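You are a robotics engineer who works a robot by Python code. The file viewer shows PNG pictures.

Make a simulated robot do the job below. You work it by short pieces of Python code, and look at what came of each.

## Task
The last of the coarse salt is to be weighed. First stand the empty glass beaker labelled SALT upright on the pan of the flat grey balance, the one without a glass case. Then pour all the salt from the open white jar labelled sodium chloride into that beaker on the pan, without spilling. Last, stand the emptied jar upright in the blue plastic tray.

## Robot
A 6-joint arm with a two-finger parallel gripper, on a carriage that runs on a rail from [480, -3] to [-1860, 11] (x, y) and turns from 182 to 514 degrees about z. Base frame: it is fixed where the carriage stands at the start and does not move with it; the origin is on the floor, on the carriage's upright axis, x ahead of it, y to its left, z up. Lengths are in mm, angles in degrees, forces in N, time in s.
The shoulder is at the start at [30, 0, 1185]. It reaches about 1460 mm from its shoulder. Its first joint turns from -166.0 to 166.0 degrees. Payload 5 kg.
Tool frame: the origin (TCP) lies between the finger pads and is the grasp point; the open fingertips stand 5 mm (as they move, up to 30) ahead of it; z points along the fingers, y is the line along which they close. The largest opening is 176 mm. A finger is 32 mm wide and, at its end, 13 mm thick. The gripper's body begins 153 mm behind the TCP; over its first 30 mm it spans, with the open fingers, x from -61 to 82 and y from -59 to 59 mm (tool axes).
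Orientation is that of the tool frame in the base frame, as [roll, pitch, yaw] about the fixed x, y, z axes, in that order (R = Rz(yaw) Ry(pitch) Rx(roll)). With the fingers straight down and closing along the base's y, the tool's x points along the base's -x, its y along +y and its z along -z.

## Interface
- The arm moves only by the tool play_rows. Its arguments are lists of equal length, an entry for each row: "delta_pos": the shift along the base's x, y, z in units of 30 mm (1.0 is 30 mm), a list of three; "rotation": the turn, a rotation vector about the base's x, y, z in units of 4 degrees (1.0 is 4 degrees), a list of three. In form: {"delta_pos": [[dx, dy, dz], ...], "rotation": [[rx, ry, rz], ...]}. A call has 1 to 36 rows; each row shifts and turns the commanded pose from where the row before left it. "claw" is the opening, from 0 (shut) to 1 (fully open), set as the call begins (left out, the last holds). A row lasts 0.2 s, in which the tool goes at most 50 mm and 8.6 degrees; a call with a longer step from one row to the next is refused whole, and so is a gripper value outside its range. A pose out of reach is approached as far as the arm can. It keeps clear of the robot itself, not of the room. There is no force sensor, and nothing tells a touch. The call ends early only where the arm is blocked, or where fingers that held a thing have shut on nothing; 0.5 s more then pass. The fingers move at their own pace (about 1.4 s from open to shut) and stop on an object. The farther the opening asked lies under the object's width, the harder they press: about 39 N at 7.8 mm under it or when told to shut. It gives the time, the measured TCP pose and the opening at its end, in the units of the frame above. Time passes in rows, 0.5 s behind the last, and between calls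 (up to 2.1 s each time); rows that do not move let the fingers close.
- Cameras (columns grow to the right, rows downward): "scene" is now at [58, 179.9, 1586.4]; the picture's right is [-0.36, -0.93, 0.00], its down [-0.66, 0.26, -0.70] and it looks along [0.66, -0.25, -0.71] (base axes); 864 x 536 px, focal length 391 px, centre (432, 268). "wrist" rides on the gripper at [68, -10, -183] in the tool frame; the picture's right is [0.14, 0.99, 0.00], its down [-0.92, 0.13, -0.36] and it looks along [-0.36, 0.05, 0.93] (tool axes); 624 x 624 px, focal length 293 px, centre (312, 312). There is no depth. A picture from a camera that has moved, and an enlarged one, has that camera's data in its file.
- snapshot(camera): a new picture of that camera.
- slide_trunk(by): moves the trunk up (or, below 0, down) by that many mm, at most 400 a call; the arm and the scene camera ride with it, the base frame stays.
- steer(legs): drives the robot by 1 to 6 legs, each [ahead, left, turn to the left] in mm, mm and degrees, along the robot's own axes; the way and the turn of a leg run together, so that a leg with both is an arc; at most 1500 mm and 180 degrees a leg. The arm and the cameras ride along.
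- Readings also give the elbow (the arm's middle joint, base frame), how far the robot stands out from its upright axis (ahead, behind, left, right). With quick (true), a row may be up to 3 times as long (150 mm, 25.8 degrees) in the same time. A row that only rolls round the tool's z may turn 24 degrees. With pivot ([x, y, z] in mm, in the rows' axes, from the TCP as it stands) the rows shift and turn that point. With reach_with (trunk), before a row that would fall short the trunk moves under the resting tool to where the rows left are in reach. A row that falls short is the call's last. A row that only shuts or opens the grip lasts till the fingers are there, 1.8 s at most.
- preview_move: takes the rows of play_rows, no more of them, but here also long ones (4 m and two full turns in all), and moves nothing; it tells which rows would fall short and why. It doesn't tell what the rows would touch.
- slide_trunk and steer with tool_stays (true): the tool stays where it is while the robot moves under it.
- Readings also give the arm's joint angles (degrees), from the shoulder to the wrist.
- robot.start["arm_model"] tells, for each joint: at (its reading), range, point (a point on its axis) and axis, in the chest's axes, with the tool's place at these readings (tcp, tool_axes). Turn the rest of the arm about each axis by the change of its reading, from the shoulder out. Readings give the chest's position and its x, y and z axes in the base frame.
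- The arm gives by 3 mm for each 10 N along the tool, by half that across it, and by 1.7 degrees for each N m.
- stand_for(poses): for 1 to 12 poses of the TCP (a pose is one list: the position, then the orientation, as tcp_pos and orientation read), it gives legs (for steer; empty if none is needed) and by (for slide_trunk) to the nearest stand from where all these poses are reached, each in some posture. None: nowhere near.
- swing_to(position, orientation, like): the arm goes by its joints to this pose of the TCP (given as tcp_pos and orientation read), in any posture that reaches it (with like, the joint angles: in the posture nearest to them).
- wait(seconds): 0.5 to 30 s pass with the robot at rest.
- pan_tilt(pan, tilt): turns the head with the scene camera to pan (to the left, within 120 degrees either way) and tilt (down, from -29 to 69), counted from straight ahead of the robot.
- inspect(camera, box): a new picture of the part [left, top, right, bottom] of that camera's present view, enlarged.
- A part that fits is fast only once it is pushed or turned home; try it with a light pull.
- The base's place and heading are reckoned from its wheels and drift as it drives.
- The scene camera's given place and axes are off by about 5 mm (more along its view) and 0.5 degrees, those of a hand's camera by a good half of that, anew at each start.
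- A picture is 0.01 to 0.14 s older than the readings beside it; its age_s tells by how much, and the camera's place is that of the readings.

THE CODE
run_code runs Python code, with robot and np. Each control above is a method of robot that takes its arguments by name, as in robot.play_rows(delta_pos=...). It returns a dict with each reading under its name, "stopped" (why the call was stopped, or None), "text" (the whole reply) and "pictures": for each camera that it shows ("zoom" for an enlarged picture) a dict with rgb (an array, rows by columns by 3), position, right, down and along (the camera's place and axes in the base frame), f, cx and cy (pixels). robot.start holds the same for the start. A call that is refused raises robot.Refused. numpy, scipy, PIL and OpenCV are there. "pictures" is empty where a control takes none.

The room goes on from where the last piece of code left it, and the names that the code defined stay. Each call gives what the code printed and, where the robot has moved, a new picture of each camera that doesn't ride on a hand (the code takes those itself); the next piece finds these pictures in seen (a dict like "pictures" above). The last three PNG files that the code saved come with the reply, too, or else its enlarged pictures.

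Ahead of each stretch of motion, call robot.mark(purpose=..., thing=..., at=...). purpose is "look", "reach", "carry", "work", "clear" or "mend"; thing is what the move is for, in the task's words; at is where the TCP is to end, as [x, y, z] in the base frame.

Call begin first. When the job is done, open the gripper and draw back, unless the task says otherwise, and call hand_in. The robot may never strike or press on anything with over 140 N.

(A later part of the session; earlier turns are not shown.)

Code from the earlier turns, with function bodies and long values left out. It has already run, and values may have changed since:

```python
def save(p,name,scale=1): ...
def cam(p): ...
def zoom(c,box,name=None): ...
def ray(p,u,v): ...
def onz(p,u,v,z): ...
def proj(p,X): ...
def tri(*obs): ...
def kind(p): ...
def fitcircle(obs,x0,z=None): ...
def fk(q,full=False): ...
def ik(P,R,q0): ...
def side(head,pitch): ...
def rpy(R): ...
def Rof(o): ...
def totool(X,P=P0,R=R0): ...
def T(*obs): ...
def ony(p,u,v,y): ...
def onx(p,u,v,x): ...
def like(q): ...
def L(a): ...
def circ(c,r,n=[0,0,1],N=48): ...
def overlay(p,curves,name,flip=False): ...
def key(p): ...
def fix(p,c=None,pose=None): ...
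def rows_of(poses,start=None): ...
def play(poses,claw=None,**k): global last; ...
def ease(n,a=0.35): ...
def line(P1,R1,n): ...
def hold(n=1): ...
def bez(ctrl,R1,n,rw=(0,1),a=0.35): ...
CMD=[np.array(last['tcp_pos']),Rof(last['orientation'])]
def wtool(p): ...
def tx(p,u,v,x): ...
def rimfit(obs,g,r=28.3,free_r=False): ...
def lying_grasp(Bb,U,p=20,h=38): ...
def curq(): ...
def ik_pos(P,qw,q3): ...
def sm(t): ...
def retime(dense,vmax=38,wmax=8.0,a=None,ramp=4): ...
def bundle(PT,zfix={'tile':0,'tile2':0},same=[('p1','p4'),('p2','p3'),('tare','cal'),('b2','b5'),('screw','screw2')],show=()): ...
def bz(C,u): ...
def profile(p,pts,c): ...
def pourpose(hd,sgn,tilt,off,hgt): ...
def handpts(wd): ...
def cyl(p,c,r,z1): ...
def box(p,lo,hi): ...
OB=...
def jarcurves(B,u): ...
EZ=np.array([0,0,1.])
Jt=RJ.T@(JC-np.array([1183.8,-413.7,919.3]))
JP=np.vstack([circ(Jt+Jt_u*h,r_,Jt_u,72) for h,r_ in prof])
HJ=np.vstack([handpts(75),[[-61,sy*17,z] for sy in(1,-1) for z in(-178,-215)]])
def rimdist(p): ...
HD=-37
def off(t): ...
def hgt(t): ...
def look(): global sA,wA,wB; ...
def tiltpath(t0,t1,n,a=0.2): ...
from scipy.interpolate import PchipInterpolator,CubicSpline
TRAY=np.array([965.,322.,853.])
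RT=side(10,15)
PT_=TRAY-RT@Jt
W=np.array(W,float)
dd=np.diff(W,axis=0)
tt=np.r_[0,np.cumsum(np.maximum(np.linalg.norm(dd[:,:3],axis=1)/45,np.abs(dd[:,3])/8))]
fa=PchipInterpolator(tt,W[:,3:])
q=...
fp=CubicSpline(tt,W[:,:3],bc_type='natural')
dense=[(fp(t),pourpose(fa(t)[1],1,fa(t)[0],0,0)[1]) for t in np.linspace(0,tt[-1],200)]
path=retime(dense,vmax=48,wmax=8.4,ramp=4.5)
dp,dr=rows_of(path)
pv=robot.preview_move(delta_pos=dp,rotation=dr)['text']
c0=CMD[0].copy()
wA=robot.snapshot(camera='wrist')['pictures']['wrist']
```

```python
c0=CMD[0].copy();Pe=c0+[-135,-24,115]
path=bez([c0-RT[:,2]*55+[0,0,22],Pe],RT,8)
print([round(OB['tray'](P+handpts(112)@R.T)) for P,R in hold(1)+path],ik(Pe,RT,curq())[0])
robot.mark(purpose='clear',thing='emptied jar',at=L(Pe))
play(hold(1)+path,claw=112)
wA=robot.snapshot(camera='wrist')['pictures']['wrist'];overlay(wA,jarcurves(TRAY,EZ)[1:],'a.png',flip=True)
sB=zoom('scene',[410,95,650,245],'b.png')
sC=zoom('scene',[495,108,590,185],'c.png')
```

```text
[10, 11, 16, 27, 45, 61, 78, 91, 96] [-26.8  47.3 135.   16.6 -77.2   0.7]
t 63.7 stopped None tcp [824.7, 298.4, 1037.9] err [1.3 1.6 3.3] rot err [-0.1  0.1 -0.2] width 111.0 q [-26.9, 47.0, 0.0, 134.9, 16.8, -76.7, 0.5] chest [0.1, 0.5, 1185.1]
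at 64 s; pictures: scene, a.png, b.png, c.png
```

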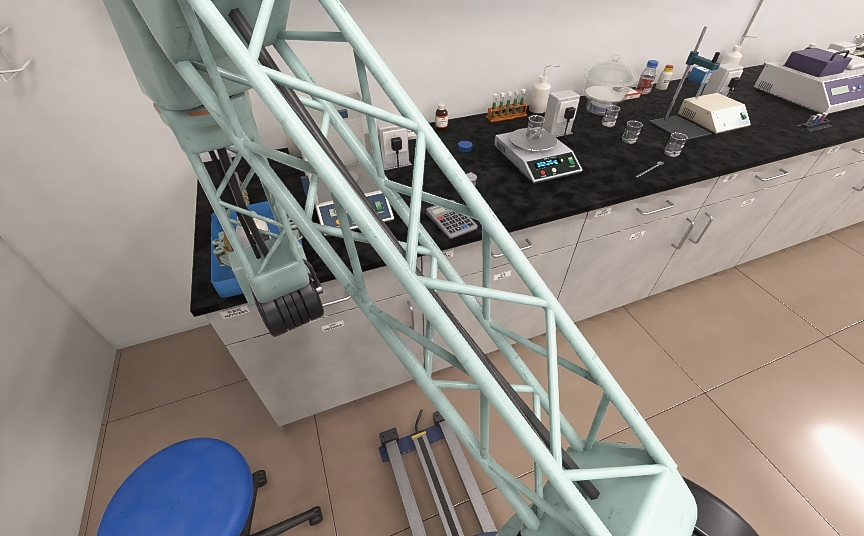

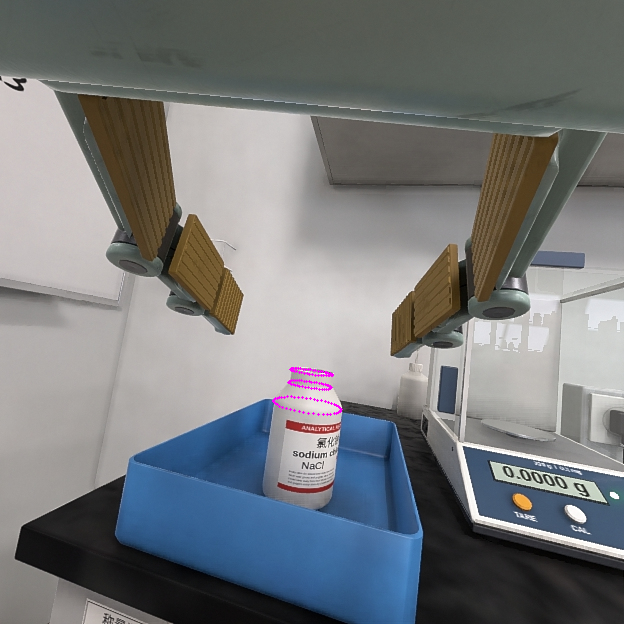

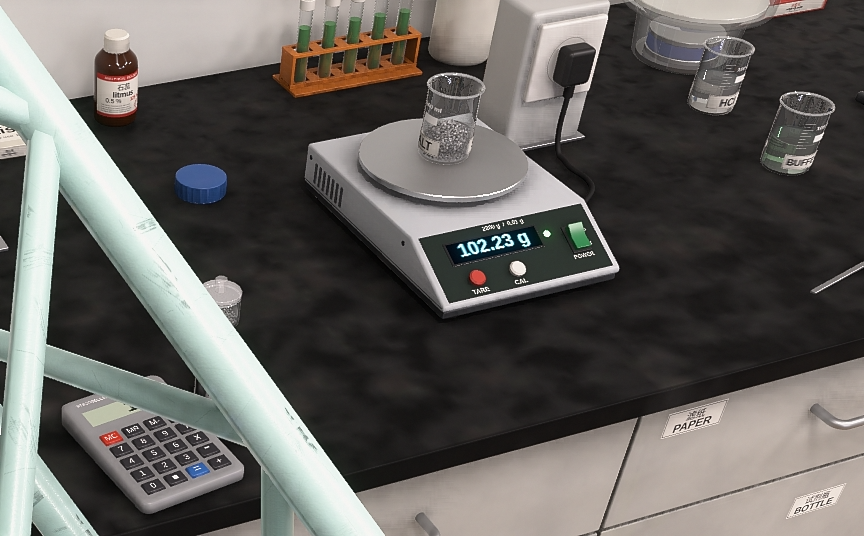

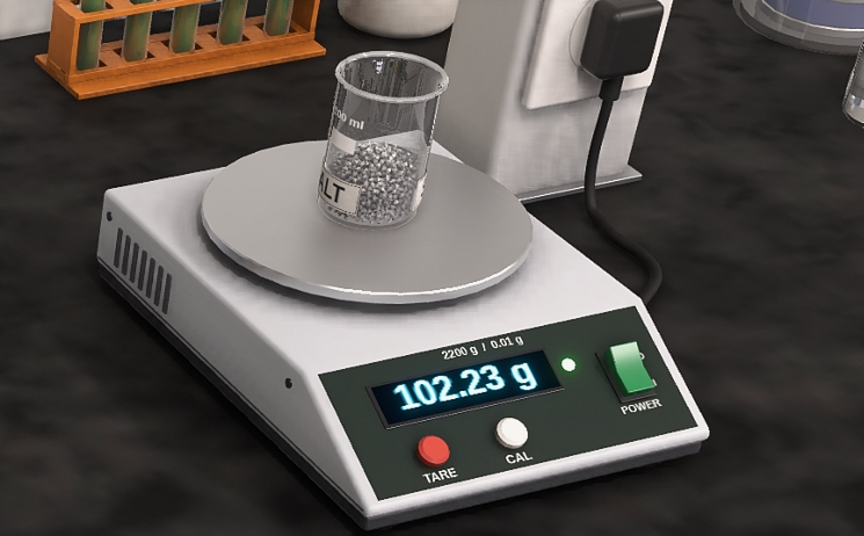

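Request:
hand_in()

```text
Handed in.
```

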